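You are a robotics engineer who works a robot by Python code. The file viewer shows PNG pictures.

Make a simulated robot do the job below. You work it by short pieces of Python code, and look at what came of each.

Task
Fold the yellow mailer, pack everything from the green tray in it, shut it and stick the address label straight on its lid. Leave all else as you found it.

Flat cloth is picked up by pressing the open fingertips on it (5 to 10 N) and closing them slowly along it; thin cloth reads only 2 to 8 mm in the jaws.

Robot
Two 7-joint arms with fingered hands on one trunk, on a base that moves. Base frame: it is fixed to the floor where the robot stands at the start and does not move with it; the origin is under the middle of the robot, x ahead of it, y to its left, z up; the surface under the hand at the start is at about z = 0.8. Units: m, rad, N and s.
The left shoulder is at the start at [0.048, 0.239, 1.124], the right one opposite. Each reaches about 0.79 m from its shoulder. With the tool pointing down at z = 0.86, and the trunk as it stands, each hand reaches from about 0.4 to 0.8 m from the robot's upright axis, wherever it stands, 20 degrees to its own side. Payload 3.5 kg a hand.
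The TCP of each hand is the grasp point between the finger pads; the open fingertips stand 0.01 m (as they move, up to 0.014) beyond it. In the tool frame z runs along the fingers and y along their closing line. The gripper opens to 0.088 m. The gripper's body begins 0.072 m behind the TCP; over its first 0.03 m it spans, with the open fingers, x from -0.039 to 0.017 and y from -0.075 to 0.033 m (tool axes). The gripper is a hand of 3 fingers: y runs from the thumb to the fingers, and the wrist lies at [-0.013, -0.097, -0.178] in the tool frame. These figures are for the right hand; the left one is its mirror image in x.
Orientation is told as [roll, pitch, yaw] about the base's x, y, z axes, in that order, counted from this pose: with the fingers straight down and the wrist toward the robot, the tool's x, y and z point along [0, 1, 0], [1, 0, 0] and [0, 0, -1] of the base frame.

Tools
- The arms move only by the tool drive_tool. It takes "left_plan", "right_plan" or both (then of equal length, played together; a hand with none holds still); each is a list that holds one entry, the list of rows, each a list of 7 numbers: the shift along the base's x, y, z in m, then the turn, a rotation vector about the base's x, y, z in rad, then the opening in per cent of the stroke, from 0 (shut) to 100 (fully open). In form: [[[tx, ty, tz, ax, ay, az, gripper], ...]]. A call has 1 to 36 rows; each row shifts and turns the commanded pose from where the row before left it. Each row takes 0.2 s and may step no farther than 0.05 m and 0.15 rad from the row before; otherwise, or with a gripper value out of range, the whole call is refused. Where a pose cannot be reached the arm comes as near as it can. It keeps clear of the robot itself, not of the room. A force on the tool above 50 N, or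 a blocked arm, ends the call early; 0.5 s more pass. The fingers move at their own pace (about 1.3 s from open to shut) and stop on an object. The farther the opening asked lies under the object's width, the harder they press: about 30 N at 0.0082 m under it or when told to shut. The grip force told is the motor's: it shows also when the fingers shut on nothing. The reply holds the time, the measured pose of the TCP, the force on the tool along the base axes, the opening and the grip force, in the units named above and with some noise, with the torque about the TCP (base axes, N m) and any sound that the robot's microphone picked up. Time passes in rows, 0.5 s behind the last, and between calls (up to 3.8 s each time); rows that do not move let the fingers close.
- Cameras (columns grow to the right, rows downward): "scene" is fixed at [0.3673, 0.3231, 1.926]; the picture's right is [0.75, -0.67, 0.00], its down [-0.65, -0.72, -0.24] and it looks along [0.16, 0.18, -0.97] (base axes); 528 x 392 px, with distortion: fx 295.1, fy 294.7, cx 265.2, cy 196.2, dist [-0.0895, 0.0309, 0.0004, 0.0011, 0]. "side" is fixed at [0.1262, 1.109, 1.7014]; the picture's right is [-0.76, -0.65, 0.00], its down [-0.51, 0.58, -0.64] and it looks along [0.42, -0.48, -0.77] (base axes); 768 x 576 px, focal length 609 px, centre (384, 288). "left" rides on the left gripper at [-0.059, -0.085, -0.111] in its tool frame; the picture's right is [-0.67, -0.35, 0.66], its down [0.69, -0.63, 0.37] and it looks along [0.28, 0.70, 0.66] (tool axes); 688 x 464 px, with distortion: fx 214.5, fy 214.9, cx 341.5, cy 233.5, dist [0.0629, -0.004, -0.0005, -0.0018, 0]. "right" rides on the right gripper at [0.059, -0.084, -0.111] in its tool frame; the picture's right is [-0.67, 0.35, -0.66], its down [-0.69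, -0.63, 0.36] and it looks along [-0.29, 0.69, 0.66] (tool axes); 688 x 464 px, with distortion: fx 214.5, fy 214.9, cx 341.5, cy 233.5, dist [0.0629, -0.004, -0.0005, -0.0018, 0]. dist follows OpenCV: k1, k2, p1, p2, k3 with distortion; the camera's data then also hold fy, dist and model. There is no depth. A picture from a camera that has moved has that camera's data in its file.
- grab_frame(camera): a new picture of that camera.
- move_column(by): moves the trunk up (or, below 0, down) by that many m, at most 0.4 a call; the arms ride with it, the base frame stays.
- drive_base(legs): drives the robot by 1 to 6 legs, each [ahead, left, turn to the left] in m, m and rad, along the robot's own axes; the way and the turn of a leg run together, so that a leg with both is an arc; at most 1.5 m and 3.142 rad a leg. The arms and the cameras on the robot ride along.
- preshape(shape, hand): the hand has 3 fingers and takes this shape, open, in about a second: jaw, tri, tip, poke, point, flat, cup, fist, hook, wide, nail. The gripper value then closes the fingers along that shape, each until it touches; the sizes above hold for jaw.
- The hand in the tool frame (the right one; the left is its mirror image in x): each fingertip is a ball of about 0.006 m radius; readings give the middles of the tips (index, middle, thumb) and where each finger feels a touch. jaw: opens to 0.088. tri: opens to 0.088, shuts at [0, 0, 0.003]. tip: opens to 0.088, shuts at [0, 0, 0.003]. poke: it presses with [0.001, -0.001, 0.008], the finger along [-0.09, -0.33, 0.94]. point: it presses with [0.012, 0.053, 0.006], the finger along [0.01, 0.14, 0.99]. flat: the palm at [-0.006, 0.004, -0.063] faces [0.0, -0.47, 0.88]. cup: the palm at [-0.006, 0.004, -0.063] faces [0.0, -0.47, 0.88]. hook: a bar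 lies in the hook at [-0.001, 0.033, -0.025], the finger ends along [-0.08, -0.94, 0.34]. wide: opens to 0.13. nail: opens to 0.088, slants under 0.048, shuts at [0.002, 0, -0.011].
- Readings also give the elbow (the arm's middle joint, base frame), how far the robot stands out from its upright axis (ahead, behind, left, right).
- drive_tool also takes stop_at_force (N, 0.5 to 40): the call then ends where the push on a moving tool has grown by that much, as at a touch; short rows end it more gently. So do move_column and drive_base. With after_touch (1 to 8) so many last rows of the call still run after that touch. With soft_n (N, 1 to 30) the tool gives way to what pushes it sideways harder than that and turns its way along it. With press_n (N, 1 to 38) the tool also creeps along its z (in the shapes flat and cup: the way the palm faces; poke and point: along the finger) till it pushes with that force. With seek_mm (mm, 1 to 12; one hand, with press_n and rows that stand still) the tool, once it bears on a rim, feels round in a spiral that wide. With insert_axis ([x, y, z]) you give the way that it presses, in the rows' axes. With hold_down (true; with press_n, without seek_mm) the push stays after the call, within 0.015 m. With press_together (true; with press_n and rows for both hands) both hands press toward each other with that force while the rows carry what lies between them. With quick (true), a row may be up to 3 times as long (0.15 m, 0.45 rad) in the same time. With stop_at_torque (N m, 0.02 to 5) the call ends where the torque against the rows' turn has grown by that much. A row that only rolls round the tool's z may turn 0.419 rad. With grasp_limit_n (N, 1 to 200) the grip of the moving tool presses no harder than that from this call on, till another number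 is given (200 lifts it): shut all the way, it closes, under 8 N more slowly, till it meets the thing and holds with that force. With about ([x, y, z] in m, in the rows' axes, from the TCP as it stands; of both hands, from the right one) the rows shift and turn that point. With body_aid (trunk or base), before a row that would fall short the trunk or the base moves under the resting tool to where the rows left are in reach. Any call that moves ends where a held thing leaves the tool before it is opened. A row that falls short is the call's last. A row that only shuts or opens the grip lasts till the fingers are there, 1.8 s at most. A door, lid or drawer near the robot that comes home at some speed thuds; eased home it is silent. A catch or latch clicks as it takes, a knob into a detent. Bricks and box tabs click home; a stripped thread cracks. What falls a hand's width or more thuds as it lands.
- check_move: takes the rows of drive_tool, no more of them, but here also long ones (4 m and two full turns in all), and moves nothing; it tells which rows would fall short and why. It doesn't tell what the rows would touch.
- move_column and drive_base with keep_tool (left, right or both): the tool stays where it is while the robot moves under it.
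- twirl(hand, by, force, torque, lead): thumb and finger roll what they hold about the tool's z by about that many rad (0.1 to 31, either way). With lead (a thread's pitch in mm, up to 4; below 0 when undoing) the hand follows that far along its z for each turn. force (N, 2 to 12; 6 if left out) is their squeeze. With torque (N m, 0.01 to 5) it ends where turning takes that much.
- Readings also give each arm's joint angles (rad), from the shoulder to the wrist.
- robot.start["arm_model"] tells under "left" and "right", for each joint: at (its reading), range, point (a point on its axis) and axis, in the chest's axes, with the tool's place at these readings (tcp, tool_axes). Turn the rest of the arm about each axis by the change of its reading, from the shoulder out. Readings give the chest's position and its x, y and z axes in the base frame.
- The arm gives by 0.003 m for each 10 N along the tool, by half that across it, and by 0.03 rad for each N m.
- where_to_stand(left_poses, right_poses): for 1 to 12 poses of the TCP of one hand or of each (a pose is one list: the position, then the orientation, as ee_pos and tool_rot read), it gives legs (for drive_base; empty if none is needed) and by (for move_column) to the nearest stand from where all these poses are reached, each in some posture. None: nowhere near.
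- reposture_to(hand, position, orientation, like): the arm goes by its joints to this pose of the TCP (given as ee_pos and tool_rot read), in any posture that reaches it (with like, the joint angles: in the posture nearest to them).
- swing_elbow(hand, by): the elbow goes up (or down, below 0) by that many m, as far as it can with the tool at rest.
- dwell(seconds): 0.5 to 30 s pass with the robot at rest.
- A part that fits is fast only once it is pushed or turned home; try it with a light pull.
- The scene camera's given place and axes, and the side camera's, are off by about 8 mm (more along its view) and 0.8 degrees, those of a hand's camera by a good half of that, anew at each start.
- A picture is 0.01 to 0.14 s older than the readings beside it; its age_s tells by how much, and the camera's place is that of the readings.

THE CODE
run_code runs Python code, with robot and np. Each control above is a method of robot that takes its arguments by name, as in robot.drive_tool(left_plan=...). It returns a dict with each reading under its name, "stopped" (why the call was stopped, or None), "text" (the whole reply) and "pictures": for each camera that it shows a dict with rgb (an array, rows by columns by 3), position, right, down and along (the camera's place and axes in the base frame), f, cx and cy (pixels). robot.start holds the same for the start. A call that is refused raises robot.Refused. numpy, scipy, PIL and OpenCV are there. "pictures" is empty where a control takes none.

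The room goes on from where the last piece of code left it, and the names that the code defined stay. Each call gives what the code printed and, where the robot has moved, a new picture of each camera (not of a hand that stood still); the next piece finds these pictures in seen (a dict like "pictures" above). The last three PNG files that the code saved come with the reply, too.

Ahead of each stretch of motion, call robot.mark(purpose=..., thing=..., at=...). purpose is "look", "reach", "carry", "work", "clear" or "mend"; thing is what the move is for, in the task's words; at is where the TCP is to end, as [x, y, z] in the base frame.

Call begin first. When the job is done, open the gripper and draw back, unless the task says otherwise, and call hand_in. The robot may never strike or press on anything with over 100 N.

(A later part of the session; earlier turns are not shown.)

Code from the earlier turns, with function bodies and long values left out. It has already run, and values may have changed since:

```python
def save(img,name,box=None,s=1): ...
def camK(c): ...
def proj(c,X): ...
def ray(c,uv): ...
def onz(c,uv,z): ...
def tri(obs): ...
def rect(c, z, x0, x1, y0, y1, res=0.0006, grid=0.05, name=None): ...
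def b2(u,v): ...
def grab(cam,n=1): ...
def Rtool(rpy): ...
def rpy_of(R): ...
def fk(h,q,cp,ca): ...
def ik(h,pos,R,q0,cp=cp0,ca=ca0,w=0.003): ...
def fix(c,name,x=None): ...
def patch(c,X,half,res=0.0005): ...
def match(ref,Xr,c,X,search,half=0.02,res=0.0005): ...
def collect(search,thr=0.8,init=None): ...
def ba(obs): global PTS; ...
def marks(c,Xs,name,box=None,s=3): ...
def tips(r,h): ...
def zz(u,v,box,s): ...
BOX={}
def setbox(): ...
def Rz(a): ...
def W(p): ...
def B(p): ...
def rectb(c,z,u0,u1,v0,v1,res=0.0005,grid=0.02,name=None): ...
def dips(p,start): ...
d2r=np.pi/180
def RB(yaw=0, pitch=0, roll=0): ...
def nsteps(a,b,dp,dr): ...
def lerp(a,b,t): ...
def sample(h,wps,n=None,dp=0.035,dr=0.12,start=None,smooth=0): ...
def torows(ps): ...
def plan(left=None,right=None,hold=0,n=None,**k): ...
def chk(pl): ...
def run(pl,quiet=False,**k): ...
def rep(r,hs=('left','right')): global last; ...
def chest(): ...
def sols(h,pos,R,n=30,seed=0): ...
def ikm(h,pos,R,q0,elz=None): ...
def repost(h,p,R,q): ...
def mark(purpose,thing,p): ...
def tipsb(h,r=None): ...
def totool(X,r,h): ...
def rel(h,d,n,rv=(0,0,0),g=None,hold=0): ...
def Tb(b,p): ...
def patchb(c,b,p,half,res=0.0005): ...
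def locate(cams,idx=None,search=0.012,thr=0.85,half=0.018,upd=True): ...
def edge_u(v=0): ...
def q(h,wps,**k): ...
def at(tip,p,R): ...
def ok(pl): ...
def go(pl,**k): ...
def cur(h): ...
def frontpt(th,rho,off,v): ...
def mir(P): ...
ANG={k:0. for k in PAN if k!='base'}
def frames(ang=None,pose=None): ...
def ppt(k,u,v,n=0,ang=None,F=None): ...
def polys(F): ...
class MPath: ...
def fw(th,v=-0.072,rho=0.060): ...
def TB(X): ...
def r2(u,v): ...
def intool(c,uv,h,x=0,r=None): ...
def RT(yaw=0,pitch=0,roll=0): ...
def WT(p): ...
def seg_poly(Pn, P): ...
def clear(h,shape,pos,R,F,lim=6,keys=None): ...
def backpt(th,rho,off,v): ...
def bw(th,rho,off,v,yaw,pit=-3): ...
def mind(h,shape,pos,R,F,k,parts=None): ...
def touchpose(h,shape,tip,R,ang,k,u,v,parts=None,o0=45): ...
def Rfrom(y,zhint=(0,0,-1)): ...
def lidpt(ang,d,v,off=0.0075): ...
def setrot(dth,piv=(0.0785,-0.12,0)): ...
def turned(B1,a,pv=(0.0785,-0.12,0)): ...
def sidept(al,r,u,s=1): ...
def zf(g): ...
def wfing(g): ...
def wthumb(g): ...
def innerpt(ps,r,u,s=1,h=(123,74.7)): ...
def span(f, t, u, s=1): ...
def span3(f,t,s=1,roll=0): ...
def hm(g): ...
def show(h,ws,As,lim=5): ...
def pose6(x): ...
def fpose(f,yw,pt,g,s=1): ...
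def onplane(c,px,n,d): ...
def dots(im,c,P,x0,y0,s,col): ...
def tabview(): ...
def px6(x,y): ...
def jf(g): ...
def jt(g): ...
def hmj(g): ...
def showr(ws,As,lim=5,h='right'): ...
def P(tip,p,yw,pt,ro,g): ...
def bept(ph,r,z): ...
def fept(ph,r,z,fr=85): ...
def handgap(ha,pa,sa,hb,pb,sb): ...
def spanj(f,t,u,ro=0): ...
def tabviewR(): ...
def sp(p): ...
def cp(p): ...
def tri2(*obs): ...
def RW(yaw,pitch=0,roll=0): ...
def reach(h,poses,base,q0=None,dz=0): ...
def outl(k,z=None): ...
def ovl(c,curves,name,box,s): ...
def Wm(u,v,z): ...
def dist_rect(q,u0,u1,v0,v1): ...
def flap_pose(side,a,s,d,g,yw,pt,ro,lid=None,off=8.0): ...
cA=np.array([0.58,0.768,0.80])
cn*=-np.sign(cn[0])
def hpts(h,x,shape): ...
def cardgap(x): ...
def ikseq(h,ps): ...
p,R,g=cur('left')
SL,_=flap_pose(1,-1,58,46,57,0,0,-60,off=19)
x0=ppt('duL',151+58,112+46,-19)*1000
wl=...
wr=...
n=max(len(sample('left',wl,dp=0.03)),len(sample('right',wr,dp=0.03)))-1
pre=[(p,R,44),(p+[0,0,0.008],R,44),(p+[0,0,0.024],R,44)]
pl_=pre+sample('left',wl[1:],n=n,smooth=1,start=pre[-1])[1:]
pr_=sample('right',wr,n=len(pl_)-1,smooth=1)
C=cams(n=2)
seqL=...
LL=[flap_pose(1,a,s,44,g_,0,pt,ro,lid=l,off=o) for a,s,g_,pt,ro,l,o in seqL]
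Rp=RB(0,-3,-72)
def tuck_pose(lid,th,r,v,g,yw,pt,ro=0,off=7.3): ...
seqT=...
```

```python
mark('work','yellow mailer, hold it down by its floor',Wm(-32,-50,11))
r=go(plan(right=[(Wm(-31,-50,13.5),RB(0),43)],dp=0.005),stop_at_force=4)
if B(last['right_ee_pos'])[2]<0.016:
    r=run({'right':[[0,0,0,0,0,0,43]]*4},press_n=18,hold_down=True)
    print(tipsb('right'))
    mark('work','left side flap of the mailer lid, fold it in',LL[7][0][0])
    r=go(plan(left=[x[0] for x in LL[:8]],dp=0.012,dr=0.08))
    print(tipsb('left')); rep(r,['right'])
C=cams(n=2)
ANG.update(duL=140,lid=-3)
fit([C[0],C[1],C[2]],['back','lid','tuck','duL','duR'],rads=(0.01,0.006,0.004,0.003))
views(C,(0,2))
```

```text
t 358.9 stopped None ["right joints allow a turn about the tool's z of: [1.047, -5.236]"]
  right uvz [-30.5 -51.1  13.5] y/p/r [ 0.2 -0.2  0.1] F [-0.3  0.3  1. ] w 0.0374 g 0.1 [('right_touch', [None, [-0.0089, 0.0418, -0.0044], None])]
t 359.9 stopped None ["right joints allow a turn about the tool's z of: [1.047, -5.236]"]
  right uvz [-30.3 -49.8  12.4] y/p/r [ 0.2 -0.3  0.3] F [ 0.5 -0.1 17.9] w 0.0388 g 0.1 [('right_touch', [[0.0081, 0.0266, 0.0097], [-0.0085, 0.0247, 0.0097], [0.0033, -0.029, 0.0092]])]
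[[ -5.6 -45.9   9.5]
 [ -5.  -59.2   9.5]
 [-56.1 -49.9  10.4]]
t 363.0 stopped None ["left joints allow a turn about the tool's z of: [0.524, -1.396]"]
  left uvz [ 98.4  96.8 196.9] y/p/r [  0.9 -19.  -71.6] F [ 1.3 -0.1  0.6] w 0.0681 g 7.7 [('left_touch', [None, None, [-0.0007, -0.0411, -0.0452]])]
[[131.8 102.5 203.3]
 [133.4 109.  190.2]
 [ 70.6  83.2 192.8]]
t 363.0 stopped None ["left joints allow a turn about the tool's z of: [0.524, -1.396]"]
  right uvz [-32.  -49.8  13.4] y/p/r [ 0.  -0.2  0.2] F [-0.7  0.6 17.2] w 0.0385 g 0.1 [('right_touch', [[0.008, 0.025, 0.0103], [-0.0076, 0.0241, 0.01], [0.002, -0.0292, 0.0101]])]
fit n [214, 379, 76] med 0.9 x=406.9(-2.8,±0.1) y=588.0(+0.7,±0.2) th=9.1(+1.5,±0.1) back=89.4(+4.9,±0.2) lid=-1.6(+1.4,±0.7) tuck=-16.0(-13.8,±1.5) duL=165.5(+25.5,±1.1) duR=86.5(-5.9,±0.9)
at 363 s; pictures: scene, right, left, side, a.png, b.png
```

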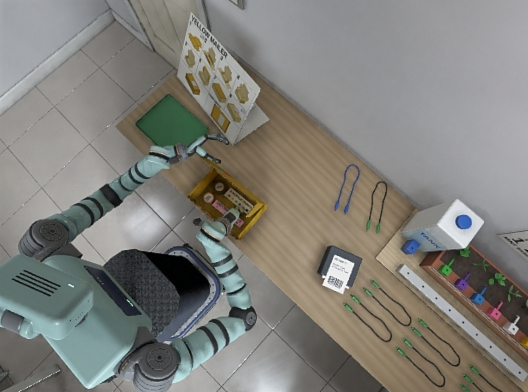

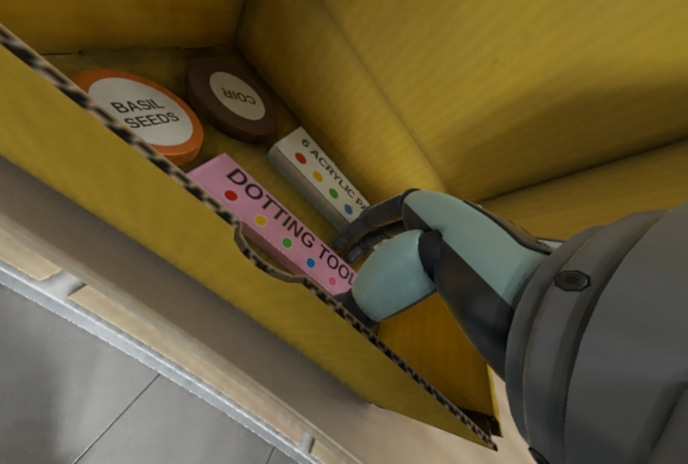

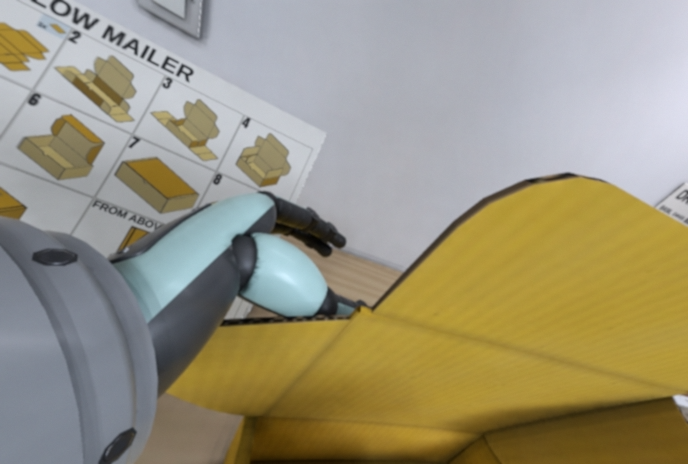

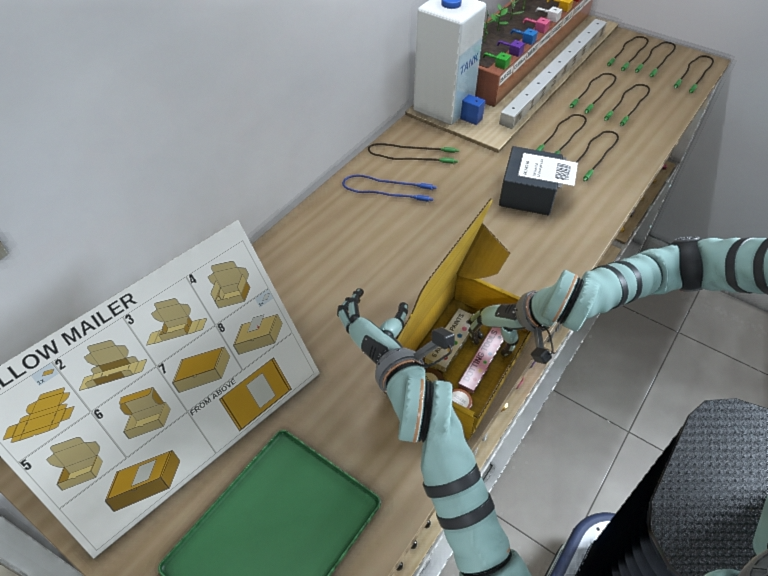

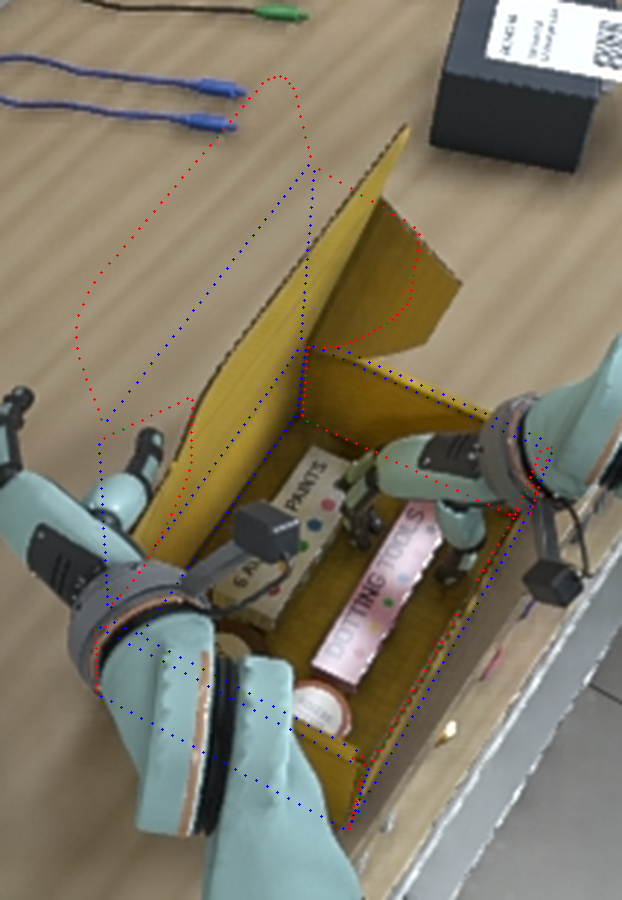

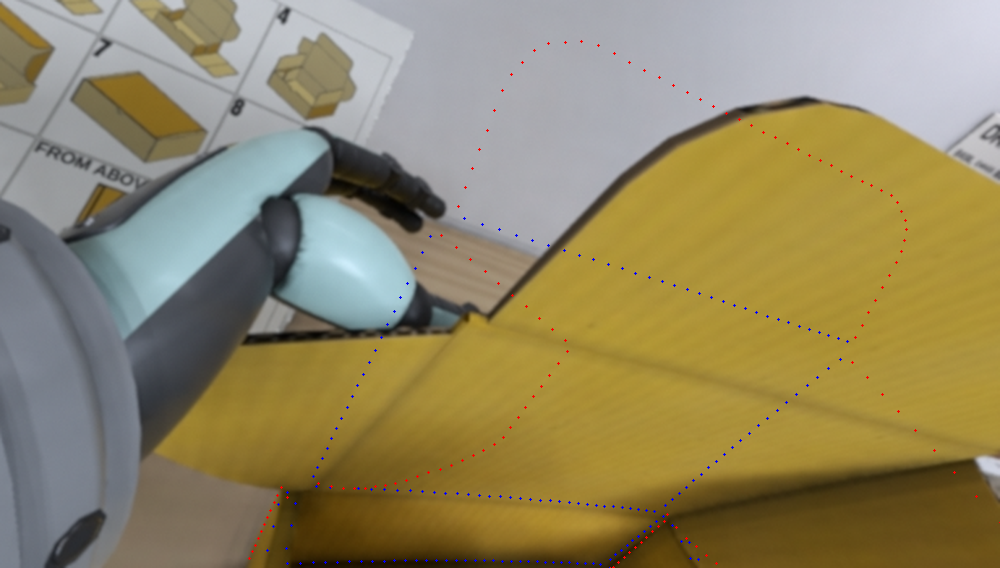

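```python
BOX['c'][:2]=[0.4097,0.5873]; BOX['th']=7.6*d2r
ANG.update(duL=28,lid=18,tuck=-2,duR=92,back=88)
C=cams(n=3)
fit([C[0],C[1],C[2],C[3]],['back','lid','tuck','duL','duR'],rads=(0.014,0.01,0.006,0.004,0.003))
views(C,(0,2))
F=frames(ANG)
for k in ('lid','duL'): print(k,(((B(tips(last,'left'))-F[k][1])@F[k][0])*1000).round(1))
p,R,g=cur('left'); print(clear('left',hm(52),p,R,F,10)); p,R,g=cur('right'); print(clear('right',hmj(43),p,R,F,15))
```

```text
fit n [320, 427, 166, 149] med 0.85 x=407.7(-2.0,±0.1) y=587.7(+0.4,±0.1) th=8.9(+1.3,±0.0) back=91.3(+3.3,±0.1) lid=11.7(-6.3,±0.2) tuck=-2.7(-0.7,±0.3) duL=723.2(+695.2,±0.3) duR=92.6(+0.6,±0.5)
lid [[263.4  98.8 -87. ]
 [250.2 105.3 -85.6]
 [267.1  80.9 -24.5]]
duL [[263.4  93.9 -86.1]
 [250.2 100.4 -85.1]
 [267.1  79.6 -22.7]]
['thenar-lid 0-', 'thenar-duL -7-', 'th-lid 1-', 'th-duL -0-', 'flange-duL 5+']
['idx2-base -4+', 'idx2-table -0', 'mid2-base -4+', 'mid2-table -0', 'thenar-front 3+', 'th-base -4+', 'th-front 9+', 'th-table -0']
at 363 s; pictures: a.png, b.png
```

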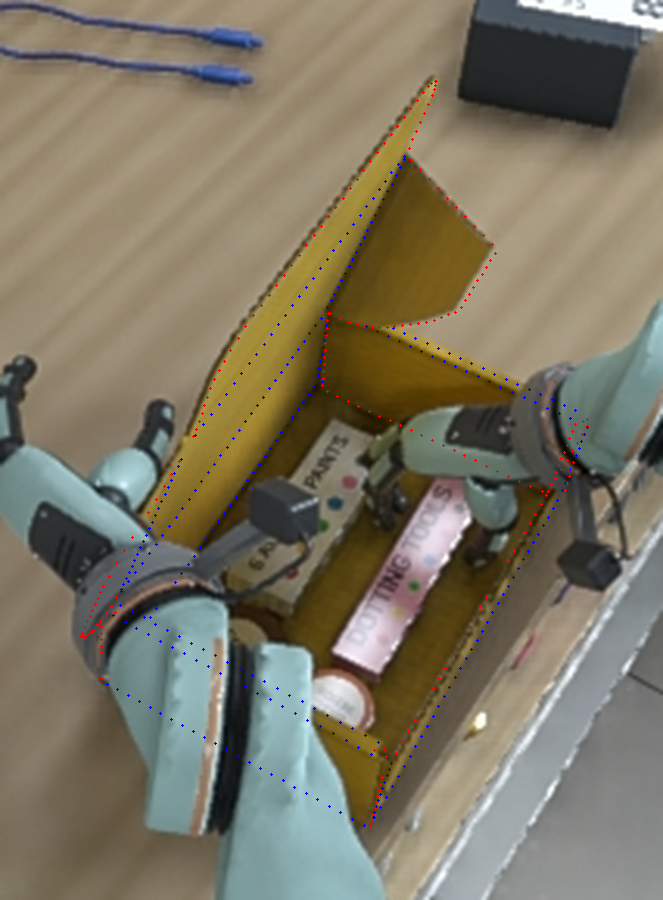

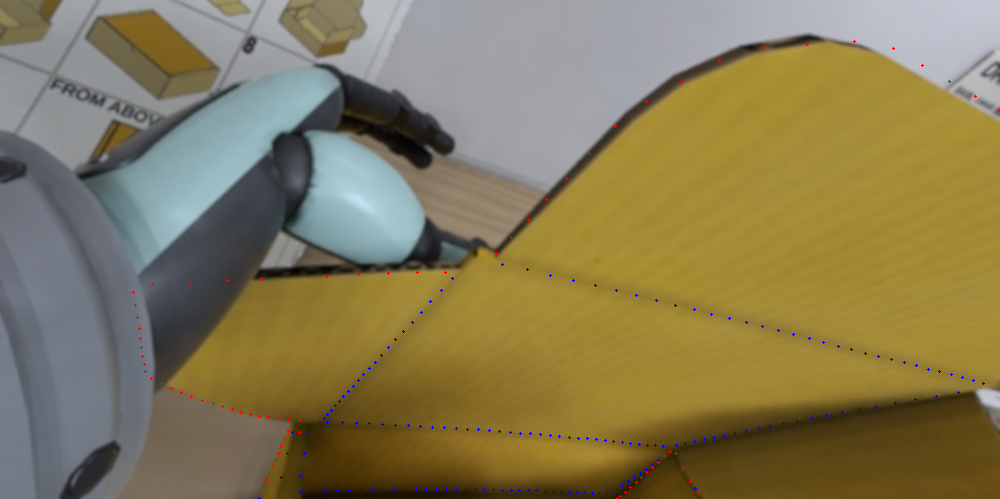

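```python
ANG['duL']=3.2
def fl(side,a,s,d,g,yw,pt,ro,lid,back,off=7.5):
    k='duR' if side<0 else 'duL'; A={k:a,'lid':lid,'back':back}
    x=ppt(k,151+s,side*(112+d),-off,ang=dict(ANG,**A))*1000
    return P(jt if side<0 else wthumb,x,yw,pt,ro,g),A
L1=[fl(1,0,100,5,52,0,-10,-72,3,86,20),fl(1,0,62,36,57,0,-4,-70,1,85.5,16),fl(1,0,50,42,57,0,-4,-70,1,85.5,10),fl(1,0,50,42,57,0,-6,-70,10,91,7.5),fl(1,24,50,42,57,0,-12,-70,10,91,7.5)]
show('left',[x[0] for x in L1],[x[1] for x in L1],8); print(ikseq('left',[x[0] for x in L1]),[cardgap(x[0]) for x in L1])
print([(B(x[0][0]+x[0][1]@wthumb(x[0][2]))*1000).round() for x in L1])
```

```text
[144. 126. 177.] [ -0. -10. -72.] 52 ['thenar-duL 1-', 'th-duL 7-']
[147. 153. 137.] [  0.  -4. -70.] 57 ['th-duL 7-']
[140. 159. 125.] [  0.  -4. -70.] 57 ['th-duL 1-']
[118. 161. 127.] [  0.  -6. -70.] 57 ['th-duL -1-']
[ 99. 164. 125.] [ -0. -12. -70.] 57 ['th-duL -1-']
('0/0.9 0/0.9 0/0.8 0/0.9 0/0.9', array([ 0.57,  0.59, -0.16,  1.62,  1.34, -0.71,  1.01])) [84, 63, 65, 85, 103]
[array([105., 117., 174.]), array([104., 148., 135.]), array([ 97., 154., 123.]), array([ 75., 154., 125.]), array([ 58., 153., 121.])]
at 363 s; pictures: none, as the robot has not moved
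```

```python
mark('mend','left side flap of the mailer lid, fold it in from a lower point',L1[-1][0][0])
L1[0]=fl(1,0,100,5,52,0,-10,-72,3,86,22)
r=go(plan(left=[x[0] for x in L1],dp=0.014,dr=0.08))
print(tipsb('left')); rep(r,['right'])
C=cams(n=2)
ANG.update(duL=24,lid=10,back=91)
fit([C[0],C[1],C[2],C[3]],['back','lid','tuck','duL','duR'],rads=(0.014,0.01,0.006,0.004,0.003))
views(C,(0,2))
F=frames(ANG)
for k in ('lid','duL'): print(k,(((B(tips(last,'left'))-F[k][1])@F[k][0])*1000).round(1))
```

```text
t 365.9 stopped None ["left joints allow a turn about the tool's z of: [0.175, -2.269]"]
  left uvz [101.9 165.5 124.8] y/p/r [  0.3 -12.  -70.4] F [ 3.8  0.9 -0.4] w 0.075 g 0.1 [('left_touch', [None, None, [-0.0019, -0.0461, 0.0029]])]
[[145.3 168.1 131. ]
 [144.3 174.5 118.9]
 [ 63.9 155.4 120.4]]
t 365.9 stopped None ["left joints allow a turn about the tool's z of: [0.175, -2.269]"]
  right uvz [-30.3 -48.9  12.7] y/p/r [-1.4  0.2  0.2] F [-3.5  0.4 17.8] w 0.0337 g 0.3 [('right_touch', [[0.0082, 0.0211, 0.0102], [-0.01, 0.0214, 0.01], [0.0034, -0.0272, 0.0093]])]
fit n [432, 473, 191, 139] med 0.83 x=407.1(-0.6,±0.1) y=587.0(-0.8,±0.1) th=9.2(+0.2,±0.0) back=91.6(+0.6,±0.1) lid=8.4(-1.6,±0.2) tuck=-2.3(+0.4,±0.4) duL=18.0(-6.0,±0.2) duR=92.6(+0.1,±0.4)
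lid [[194.7 168.2 -79.1]
 [183.  174.6 -76.1]
 [198.5 155.8   2.9]]
duL [[194.7 141.  -92.6]
 [183.  148.1 -91.7]
 [198.5 154.6 -10.8]]
at 366 s; pictures: scene, right, left, side, a.png, b.png
```

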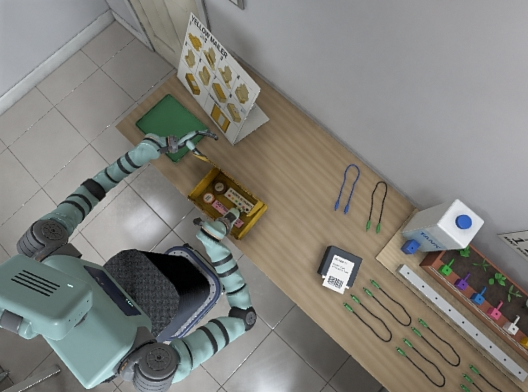

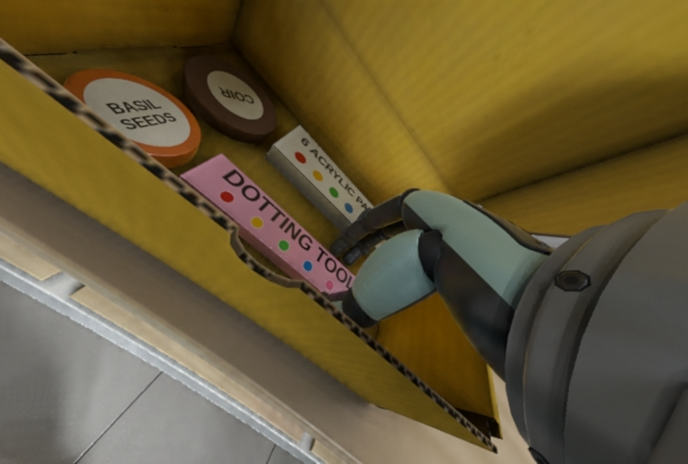

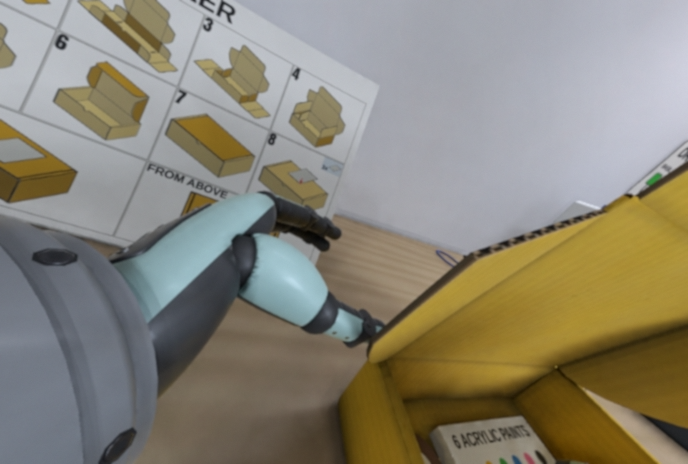

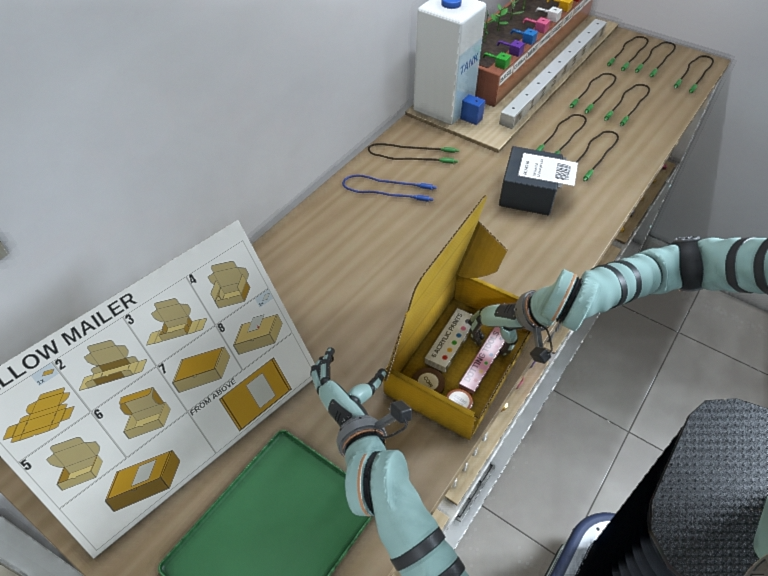

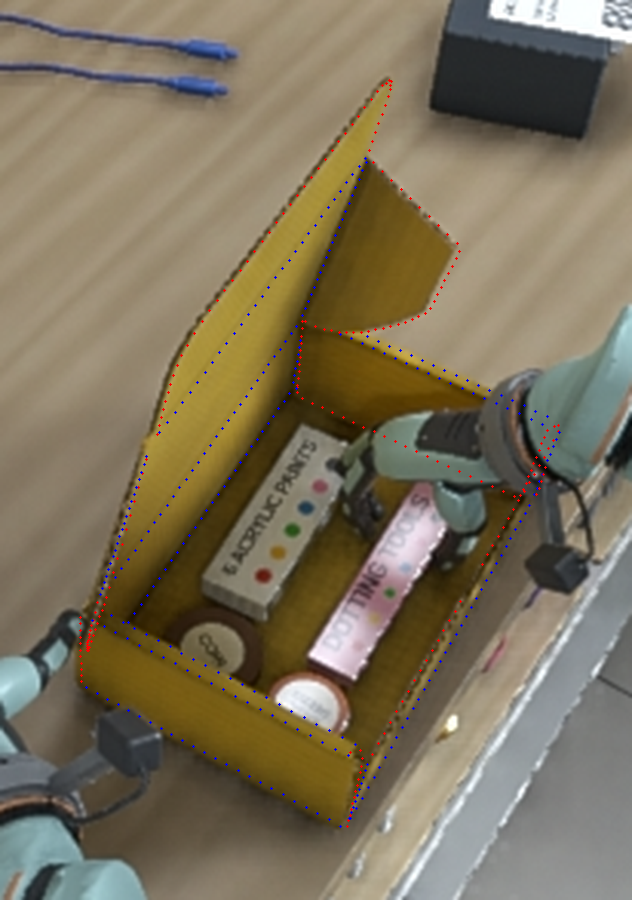

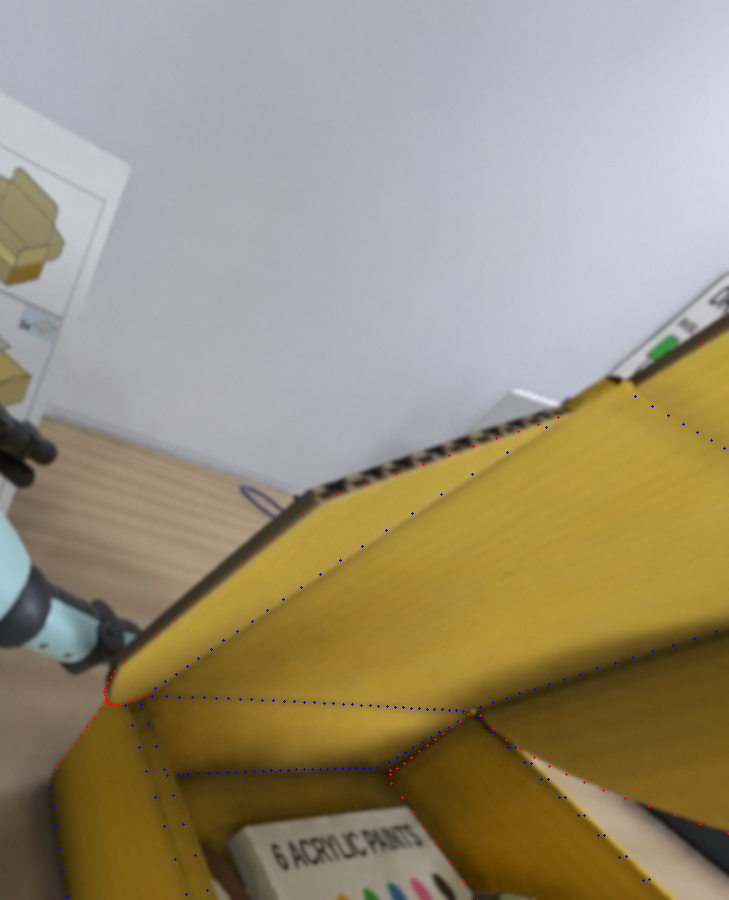

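```python
x=(ppt('lid',151+48,112,0)*1000).round(1); print(x)
wl=[P(wthumb,(54,150,121),0,-14,-70,57),P(wthumb,(47,140,123),0,-17,-70,57),P(wthumb,(42,127,131),0,-20,-70,57),P(wthumb,(40,114,141),0,-20,-70,57)]
mark('work','left side flap of the mailer lid, fold it in',wl[-1][0])
r=go(plan(left=wl,dp=0.009,dr=0.08))
print(tipsb('left')); rep(r,['right'])
C=cams(n=2)
ANG.update(duL=95,lid=4,back=87)
fit([C[0],C[1],C[2],C[3]],['back','lid','tuck','duL','duR'],rads=(0.014,0.01,0.006,0.004,0.003))
views(C,(0,2))
F=frames(ANG)
for k in ('lid','duL'): print(k,(((B(tips(last,'left'))-F[k][1])@F[k][0])*1000).round(1))
```

```text
[ 68.1 112.  121.4]
t 367.6 stopped None ["left joints allow a turn about the tool's z of: [5.585, -1.396]"]
  left uvz [ 77.6 130.2 147.2] y/p/r [ -1.1 -20.5 -69.9] F [-0.7  1.9 -0.1] w 0.0733 g 0.1 [('left_touch', [None, None, [-0.0043, -0.0517, 0.0069]])]
[[120.1 137.8 155.6]
 [118.9 144.2 143.6]
 [ 33.7 114.8 142.4]]
t 367.6 stopped None ["left joints allow a turn about the tool's z of: [5.585, -1.396]"]
  right uvz [-29.8 -48.2  12.4] y/p/r [-1.6  0.2  0.2] F [-1.4  0.7 17. ] w 0.0362 g 0.4 [('right_touch', [[0.0086, 0.0231, 0.0089], [-0.0062, 0.0222, 0.0079], [0.003, -0.0269, 0.0091]])]
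fit n [395, 486, 199, 137] med 0.69 x=406.6(-0.5,±0.1) y=587.7(+0.7,±0.1) th=9.1(-0.1,±0.0) back=89.1(+2.1,±0.2) lid=2.9(-1.1,±0.3) tuck=-1.2(+1.1,±0.3) duL=100.3(+5.3,±0.4) duR=91.0(-1.6,±0.4)
lid [[231.  137.2 -43.2]
 [219.  143.6 -41.7]
 [220.7 114.   43.5]]
duL [[231.   65.  -17. ]
 [219.   65.3 -23.6]
 [220.7 154.5  -9.8]]
at 368 s; pictures: scene, left, side, a.png, b.png
```

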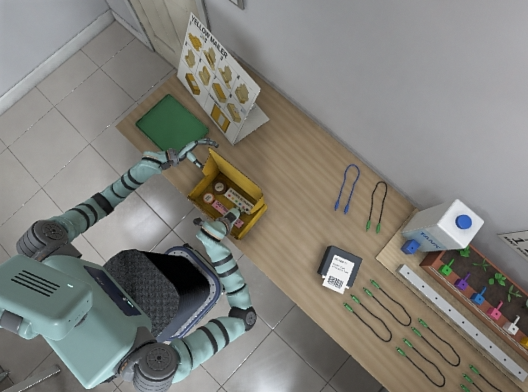

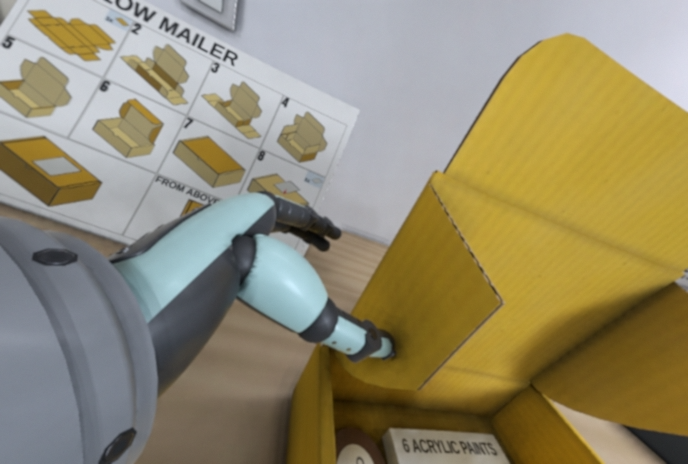

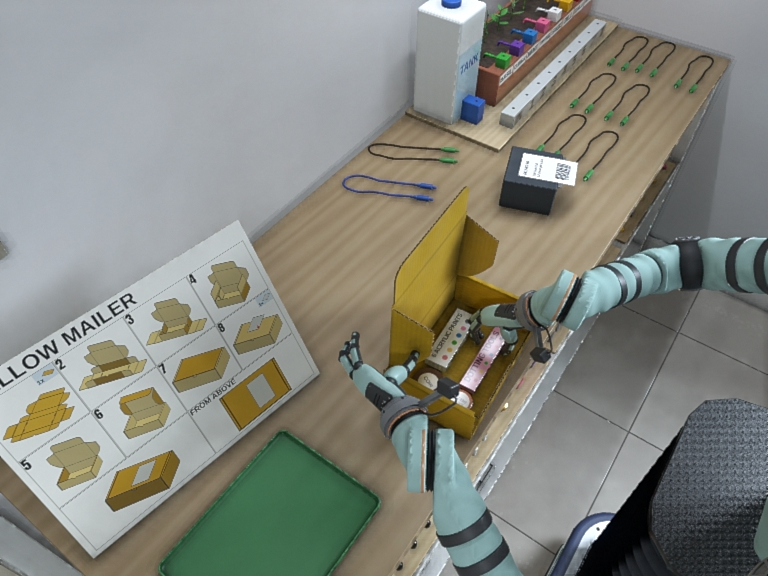

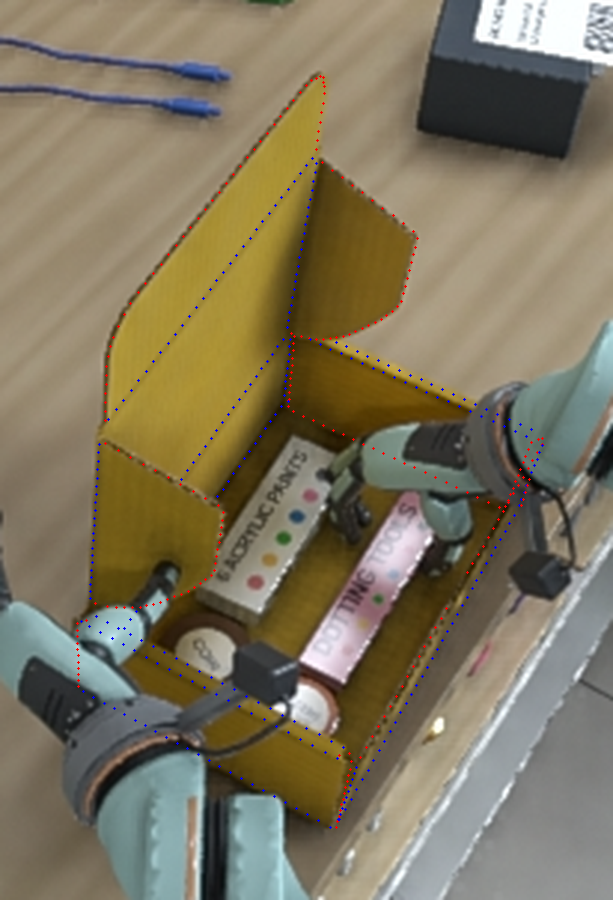

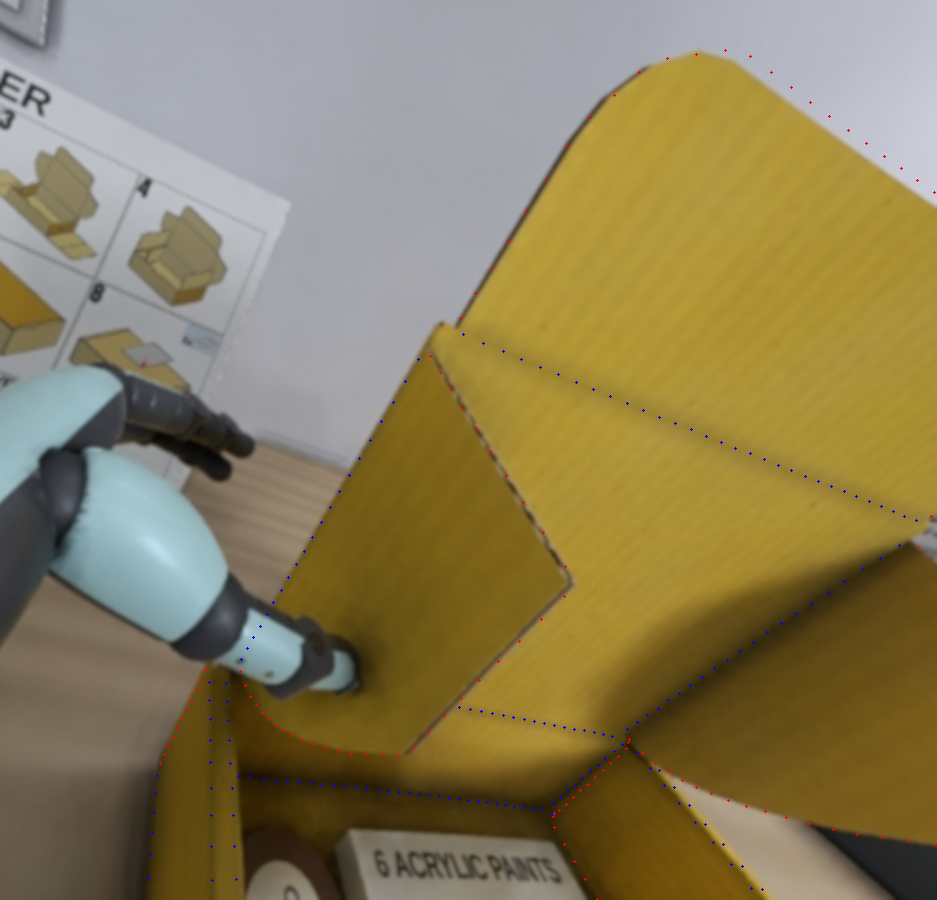

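```python
seq=[(112,92,40,52,-17,1.5,88,9),(128,110,39,40,-10,0.5,87,8),(148,115,40,27,-6,1,87,7.5),(164,115,42,14,-4,2,87.5,7)]
L2=[fl(1,a,s,d,g_,0,pt,-72,l,b,o) for a,s,d,g_,pt,l,b,o in seq]
Rp=RB(0,-3,-72); A=dict(ANG,lid=2.5,back=87.5)
pinch=(W(ppt('lid',151+115,70,3,ang=A))-Rp@np.array([0,0,0.003]),Rp,0)
show('left',[x[0] for x in L2],[x[1] for x in L2],6)
ps=sample('left',[x[0] for x in L2]+[pinch],dp=0.009,dr=0.06)
print([round(x[2]) for x in ps])
mark('work','left side flap of the mailer lid, pinch its crease flat',pinch[0])
r=go({'left':torows(ps)+[[0,0,0,0,0,0,0]]},grasp_limit_n=14)
print(tipsb('left')); rep(r,['right'])
C=cams(n=2)
ANG.update(duL=170,lid=2.5,back=87.5)
fit([C[0],C[1],C[2],C[3]],['back','lid','tuck','duL','duR'],rads=(0.01,0.006,0.004,0.003))
views(C,(0,2))
F=frames(ANG)
for k in ('lid','duL'): print(k,(((B(tips(last,'left'))-F[k][1])@F[k][0])*1000).round(1))
```

```text
[ 79. 119. 171.] [  0. -17. -72.] 52 ['th-duL 1-']
[ 83. 102. 188.] [ -0. -10. -72.] 40 ['th-duL -0-']
[ 82.  87. 192.] [ -0.  -6. -72.] 27 ['th-duL -1-']
[ 79.  77. 190.] [ -0.  -4. -72.] 14 ['idx2-lid 4-', 'mid2-lid 4-', 'th-duL -2-']
[57, 55, 54, 52, 47, 43, 37, 30, 20, 0]
t 370.8 stopped None ["left joints allow a turn about the tool's z of: [2.094, -2.094]"]
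  left uvz [ 80.   71.1 190.1] y/p/r [  0.8  -2.6 -71.9] F [1.  0.3 1.3] w 0.0214 g 9.8 [('left_touch', [[-0.0045, 0.0092, 0.0007], [0.0093, 0.0086, 0.0022], [-0.0001, -0.0048, 0.0014]])]
[[ 93.9  68.2 193.9]
 [ 94.5  73.5 181.2]
 [ 69.7  70.4 189.8]]
t 370.8 stopped None ["left joints allow a turn about the tool's z of: [2.094, -2.094]"]
  right uvz [-29.3 -49.4  12.4] y/p/r [-1.5  0.2  0.2] F [-0.6  0.3 17.6] w 0.0366 g 0.4 [('right_touch', [[0.008, 0.0244, 0.0087], [-0.0077, 0.0223, 0.009], [0.0027, -0.0273, 0.0089]])]
fit n [369, 502, 252, 155] med 0.82 x=407.3(+0.8,±0.1) y=587.7(-0.0,±0.1) th=8.7(-0.4,±0.0) back=84.3(-3.2,±0.2) lid=4.7(+2.2,±0.3) tuck=-1.2(+0.0,±0.3) duL=159.4(-10.6,±0.8) duR=91.2(+0.1,±0.3)
lid [[271.2  68.9  -5.1]
 [258.4  74.3  -5.9]
 [266.7  71.   19. ]]
duL [[271.2 150.5  20. ]
 [258.4 145.3  18.8]
 [266.7 157.1  -3.4]]
at 371 s; pictures: scene, left, side, a.png, b.png
```

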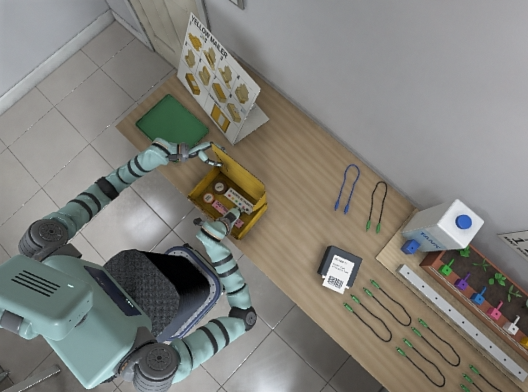

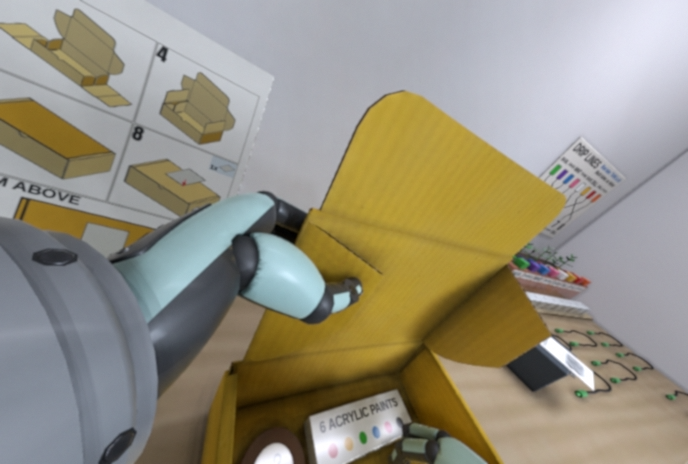

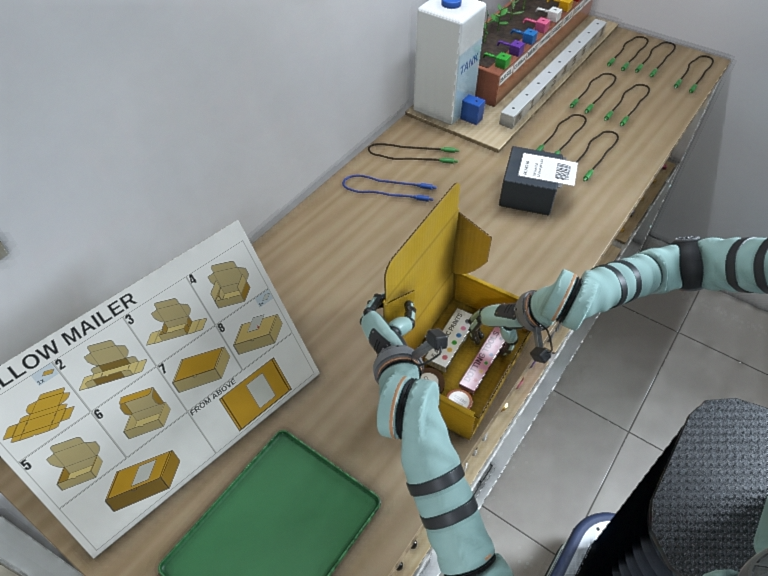

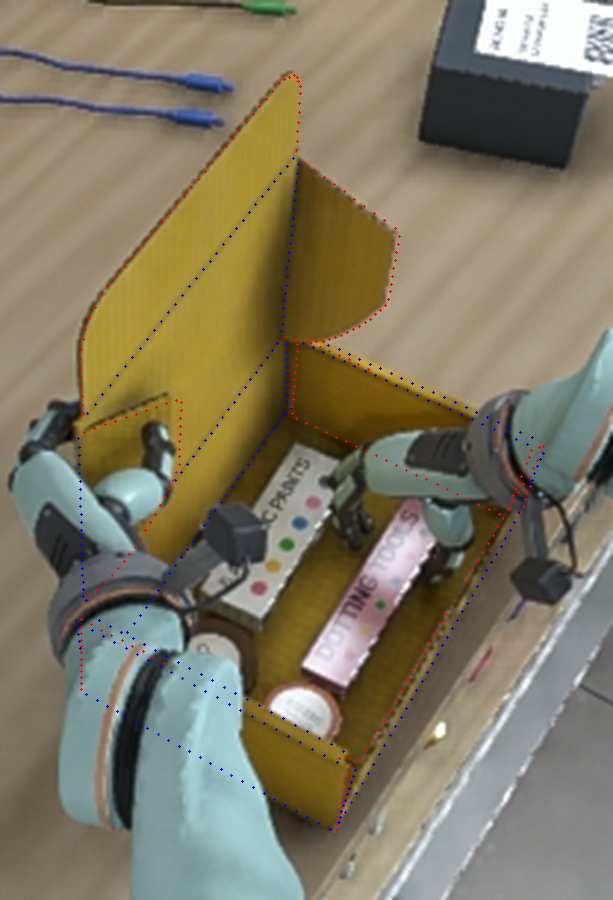

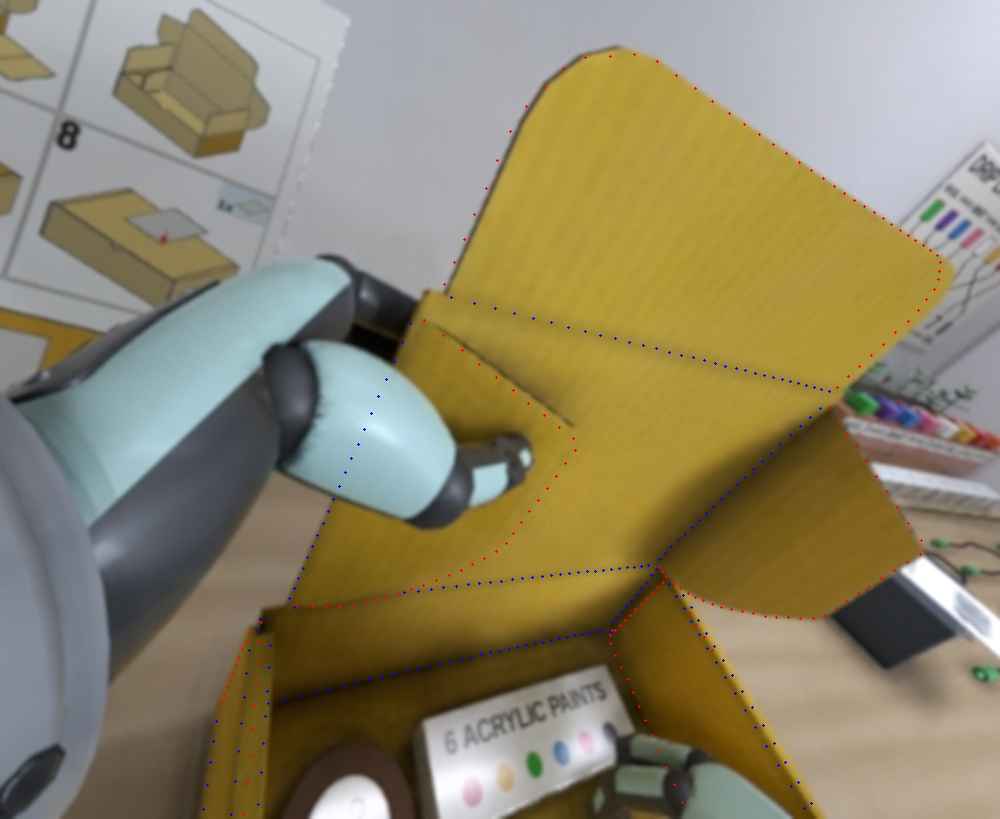

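```python
ANG.update(duL=168,back=85,lid=4)
def tk(lid,back,th,r,v,g,yw,pt,ro=0,off=7.5,duL=170):
    A=dict(lid=lid,back=back,tuck=th,duL=duL)
    return P(jt,ppt('tuck',306+r,v,-off,ang=dict(ANG,**A))*1000,yw,pt,ro,g),A
p,R,g=cur('right'); pL=cur('left')
T0,_=tk(4,85,-1,53,52,90,20,-6,off=19)
x0=B(T0[0]+T0[1]@jt(90))*1000; print(x0.round())
pre=[(p,R,43),(p+[0,0,0.008],R,43),(p+[0,0,0.026],R,43)]
wr=[(Wm(-28,-45,110),RB(2),48),(Wm(-10,-5,255),RB(12,-4),65),P(jt,(5,25,312),17,-6,0,80),P(jt,(70,46,322),20,-6,0,90),P(jt,(x0[0],52,316),20,-6,0,90),T0]
ps=pre+sample('right',wr,dp=0.034,smooth=1,start=pre[-1])[1:]
for b in ps: print((B(b[0])*1000).round(),clear('right',hmj(b[2]),b[0],b[1],frames(ANG),14),handgap('left',pL,hm(8),'right',b,hmj(b[2])))
print(ikseq('right',ps)); print(ok({'right':torows(ps)}))
```

```text
[108.  52. 281.]
[-30. -49.   7.] ['idx2-base -5+', 'idx2-table -1', 'mid2-base -5+', 'mid2-table -1', 'thenar-front 5+', 'th-base -5+', 'th-front 10+', 'th-table -1'] (152, 'th-palm')
[-30. -49.  15.] ['idx2-base 3+', 'idx2-table 7', 'mid2-base 3+', 'mid2-table 7', 'thenar-front 5+', 'th-base 3+', 'th-front 11+', 'th-table 7'] (147, 'th-palm')
[-30. -49.  33.] ['thenar-front 6+', 'th-front 12+'] (137, 'th-palm')
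[-29. -48.  67.] [] (121, 'th-palm')
[-28. -44. 100.] [] (110, 'th-palm')
[-25. -38. 132.] [] (102, 'th-idx1')
[-21. -30. 165.] [] (90, 'th-idx1')
[-17. -21. 197.] [] (84, 'th-idx2')
[-13. -12. 228.] [] (79, 'th-idx2')
[ -3.  -1. 257.] [] (82, 'th-idx2')
[ 13.  13. 282.] [] (90, 'th-idx2')
[ 33.  27. 303.] ['idx2-tuck 13+', 'mid2-tuck 10+'] (101, 'idx2-idx2')
[ 58.  41. 318.] [] (106, 'idx1-idx2')
[ 88.  52. 325.] [] (111, 'idx1-idx2')
[119.  61. 326.] [] (112, 'idx2-th')
[143.  66. 315.] ['th-tuck 7-'] (98, 'idx1-th')
[151.  67. 288.] ['th-tuck 10-'] (74, 'idx2-th')
('0/0.7 0/0.7 0/0.6 0/0.6 0/0.6 0/0.6 0/0.6 0/0.6 0/0.6 0/0.7 0/0.8 0/1.0 0/1.0 0/0.9 0/0.8 0/0.7 0/0.6', array([ 1.86,  0.24, -0.9 ,  0.69,  1.44, -1.4 ,  0.82]))
True
at 371 s; pictures: scene, side
```

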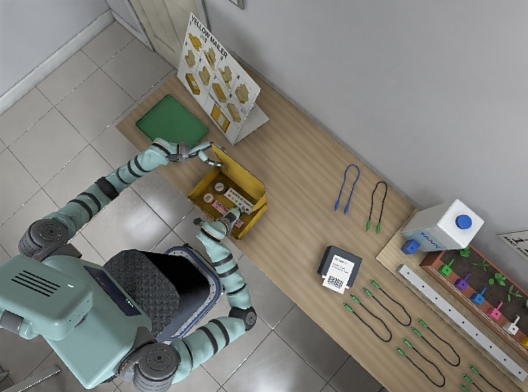

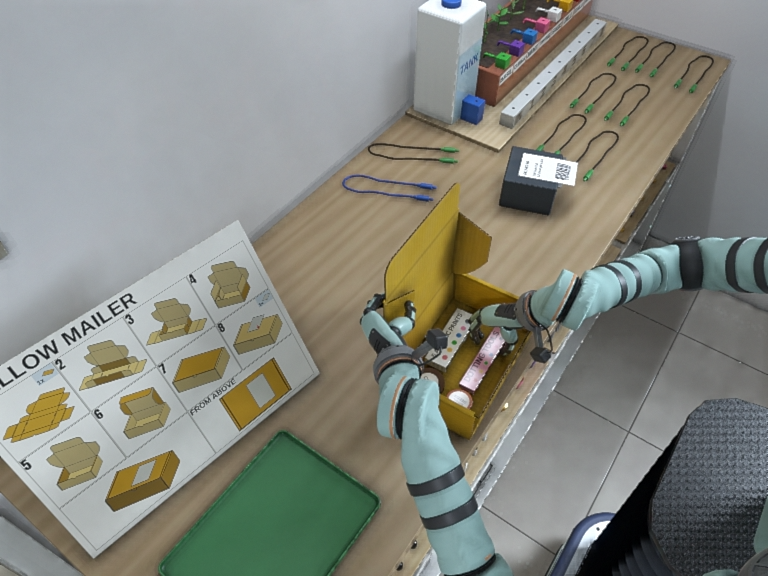

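```python
wr=[(Wm(-28,-45,110),RB(2),48),(Wm(-14,-5,262),RB(12,-4),65),P(jt,(-5,22,322),17,-6,0,80),P(jt,(70,46,330),20,-6,0,90),P(jt,(x0[0]+3,52,322),20,-6,0,90),T0]
ps=pre+sample('right',wr,dp=0.034,smooth=1,start=pre[-1])[1:]
print([clear('right',hmj(b[2]),b[0],b[1],frames(ANG),12) for b in ps[3:]])
mark('work','yellow mailer, steady it by its lid',pL[0])
r=run({'left':[[0,0,-0.0015,0,0,0,0],[0,0,-0.0015,0,0,0,0]]},grasp_limit_n=26)
mark('reach','tuck flap at the front edge of the mailer lid',T0[0])
r=go({'right':torows(ps)}); rep(r,['left'])
print(tipsb('left'),tipsb('right'))
C=cams(n=2)
fit([C[0],C[1],C[2],C[3]],['back','lid','tuck','duR'],rads=(0.008,0.005,0.003))
views(C,(0,2))
```

```text
[[], [], [], [], [], [], [], [], [], [], [], [], [], ['th-tuck 10-'], ['th-tuck 10-']]
t 371.9 stopped None ["left joints allow a turn about the tool's z of: [2.094, -2.094]"]
  left uvz [ 81.1  72.  189.4] y/p/r [  1.2  -2.6 -71.9] F [1.2 0.1 6.3] w 0.012 g 22.2 [('left_touch', [[-0.0038, 0.006, 0.0015], [0.0091, 0.0063, 0.0019], [-0.0001, -0.0031, 0.0018]])]
t 376.5 stopped None ["right joints allow a turn about the tool's z of: [0.524, -0.524]"]
  right uvz [150.9  67.2 284.3] y/p/r [20.  -5.8 -0.1] F [ 0.6 -0.2 -0.9] w 0.0779 g 0.0 
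t 376.5 stopped None ["right joints allow a turn about the tool's z of: [0.524, -0.524]"]
  left uvz [ 81.2  72.5 186.9] y/p/r [  1.3  -2.2 -72. ] F [ 0.4 -2.6  4. ] w 0.0077 g 26.4 [('left_touch', [[-0.0096, 0.005, 0.0022], [0.0109, 0.0047, 0.0016], [-0.0004, -0.0037, 0.0014]])]
[[ 89.3  67.7 195.9]
 [ 89.1  75.  175.2]
 [ 74.   71.  188.1]] [[191.2  87.8 286.3]
 [196.8  74.1 285.3]
 [107.8  51.6 277. ]]
fit n [424, 356, 259, 112] med 0.73 x=409.2(+1.9,±0.1) y=586.4(-1.2,±0.1) th=8.6(-0.1,±0.0) back=83.9(-1.1,±0.1) lid=7.5(+3.5,±0.2) tuck=-1.5(-0.3,±0.2) duR=91.7(+0.6,±0.4)
at 377 s; pictures: scene, right, left, side, a.png, b.png
```

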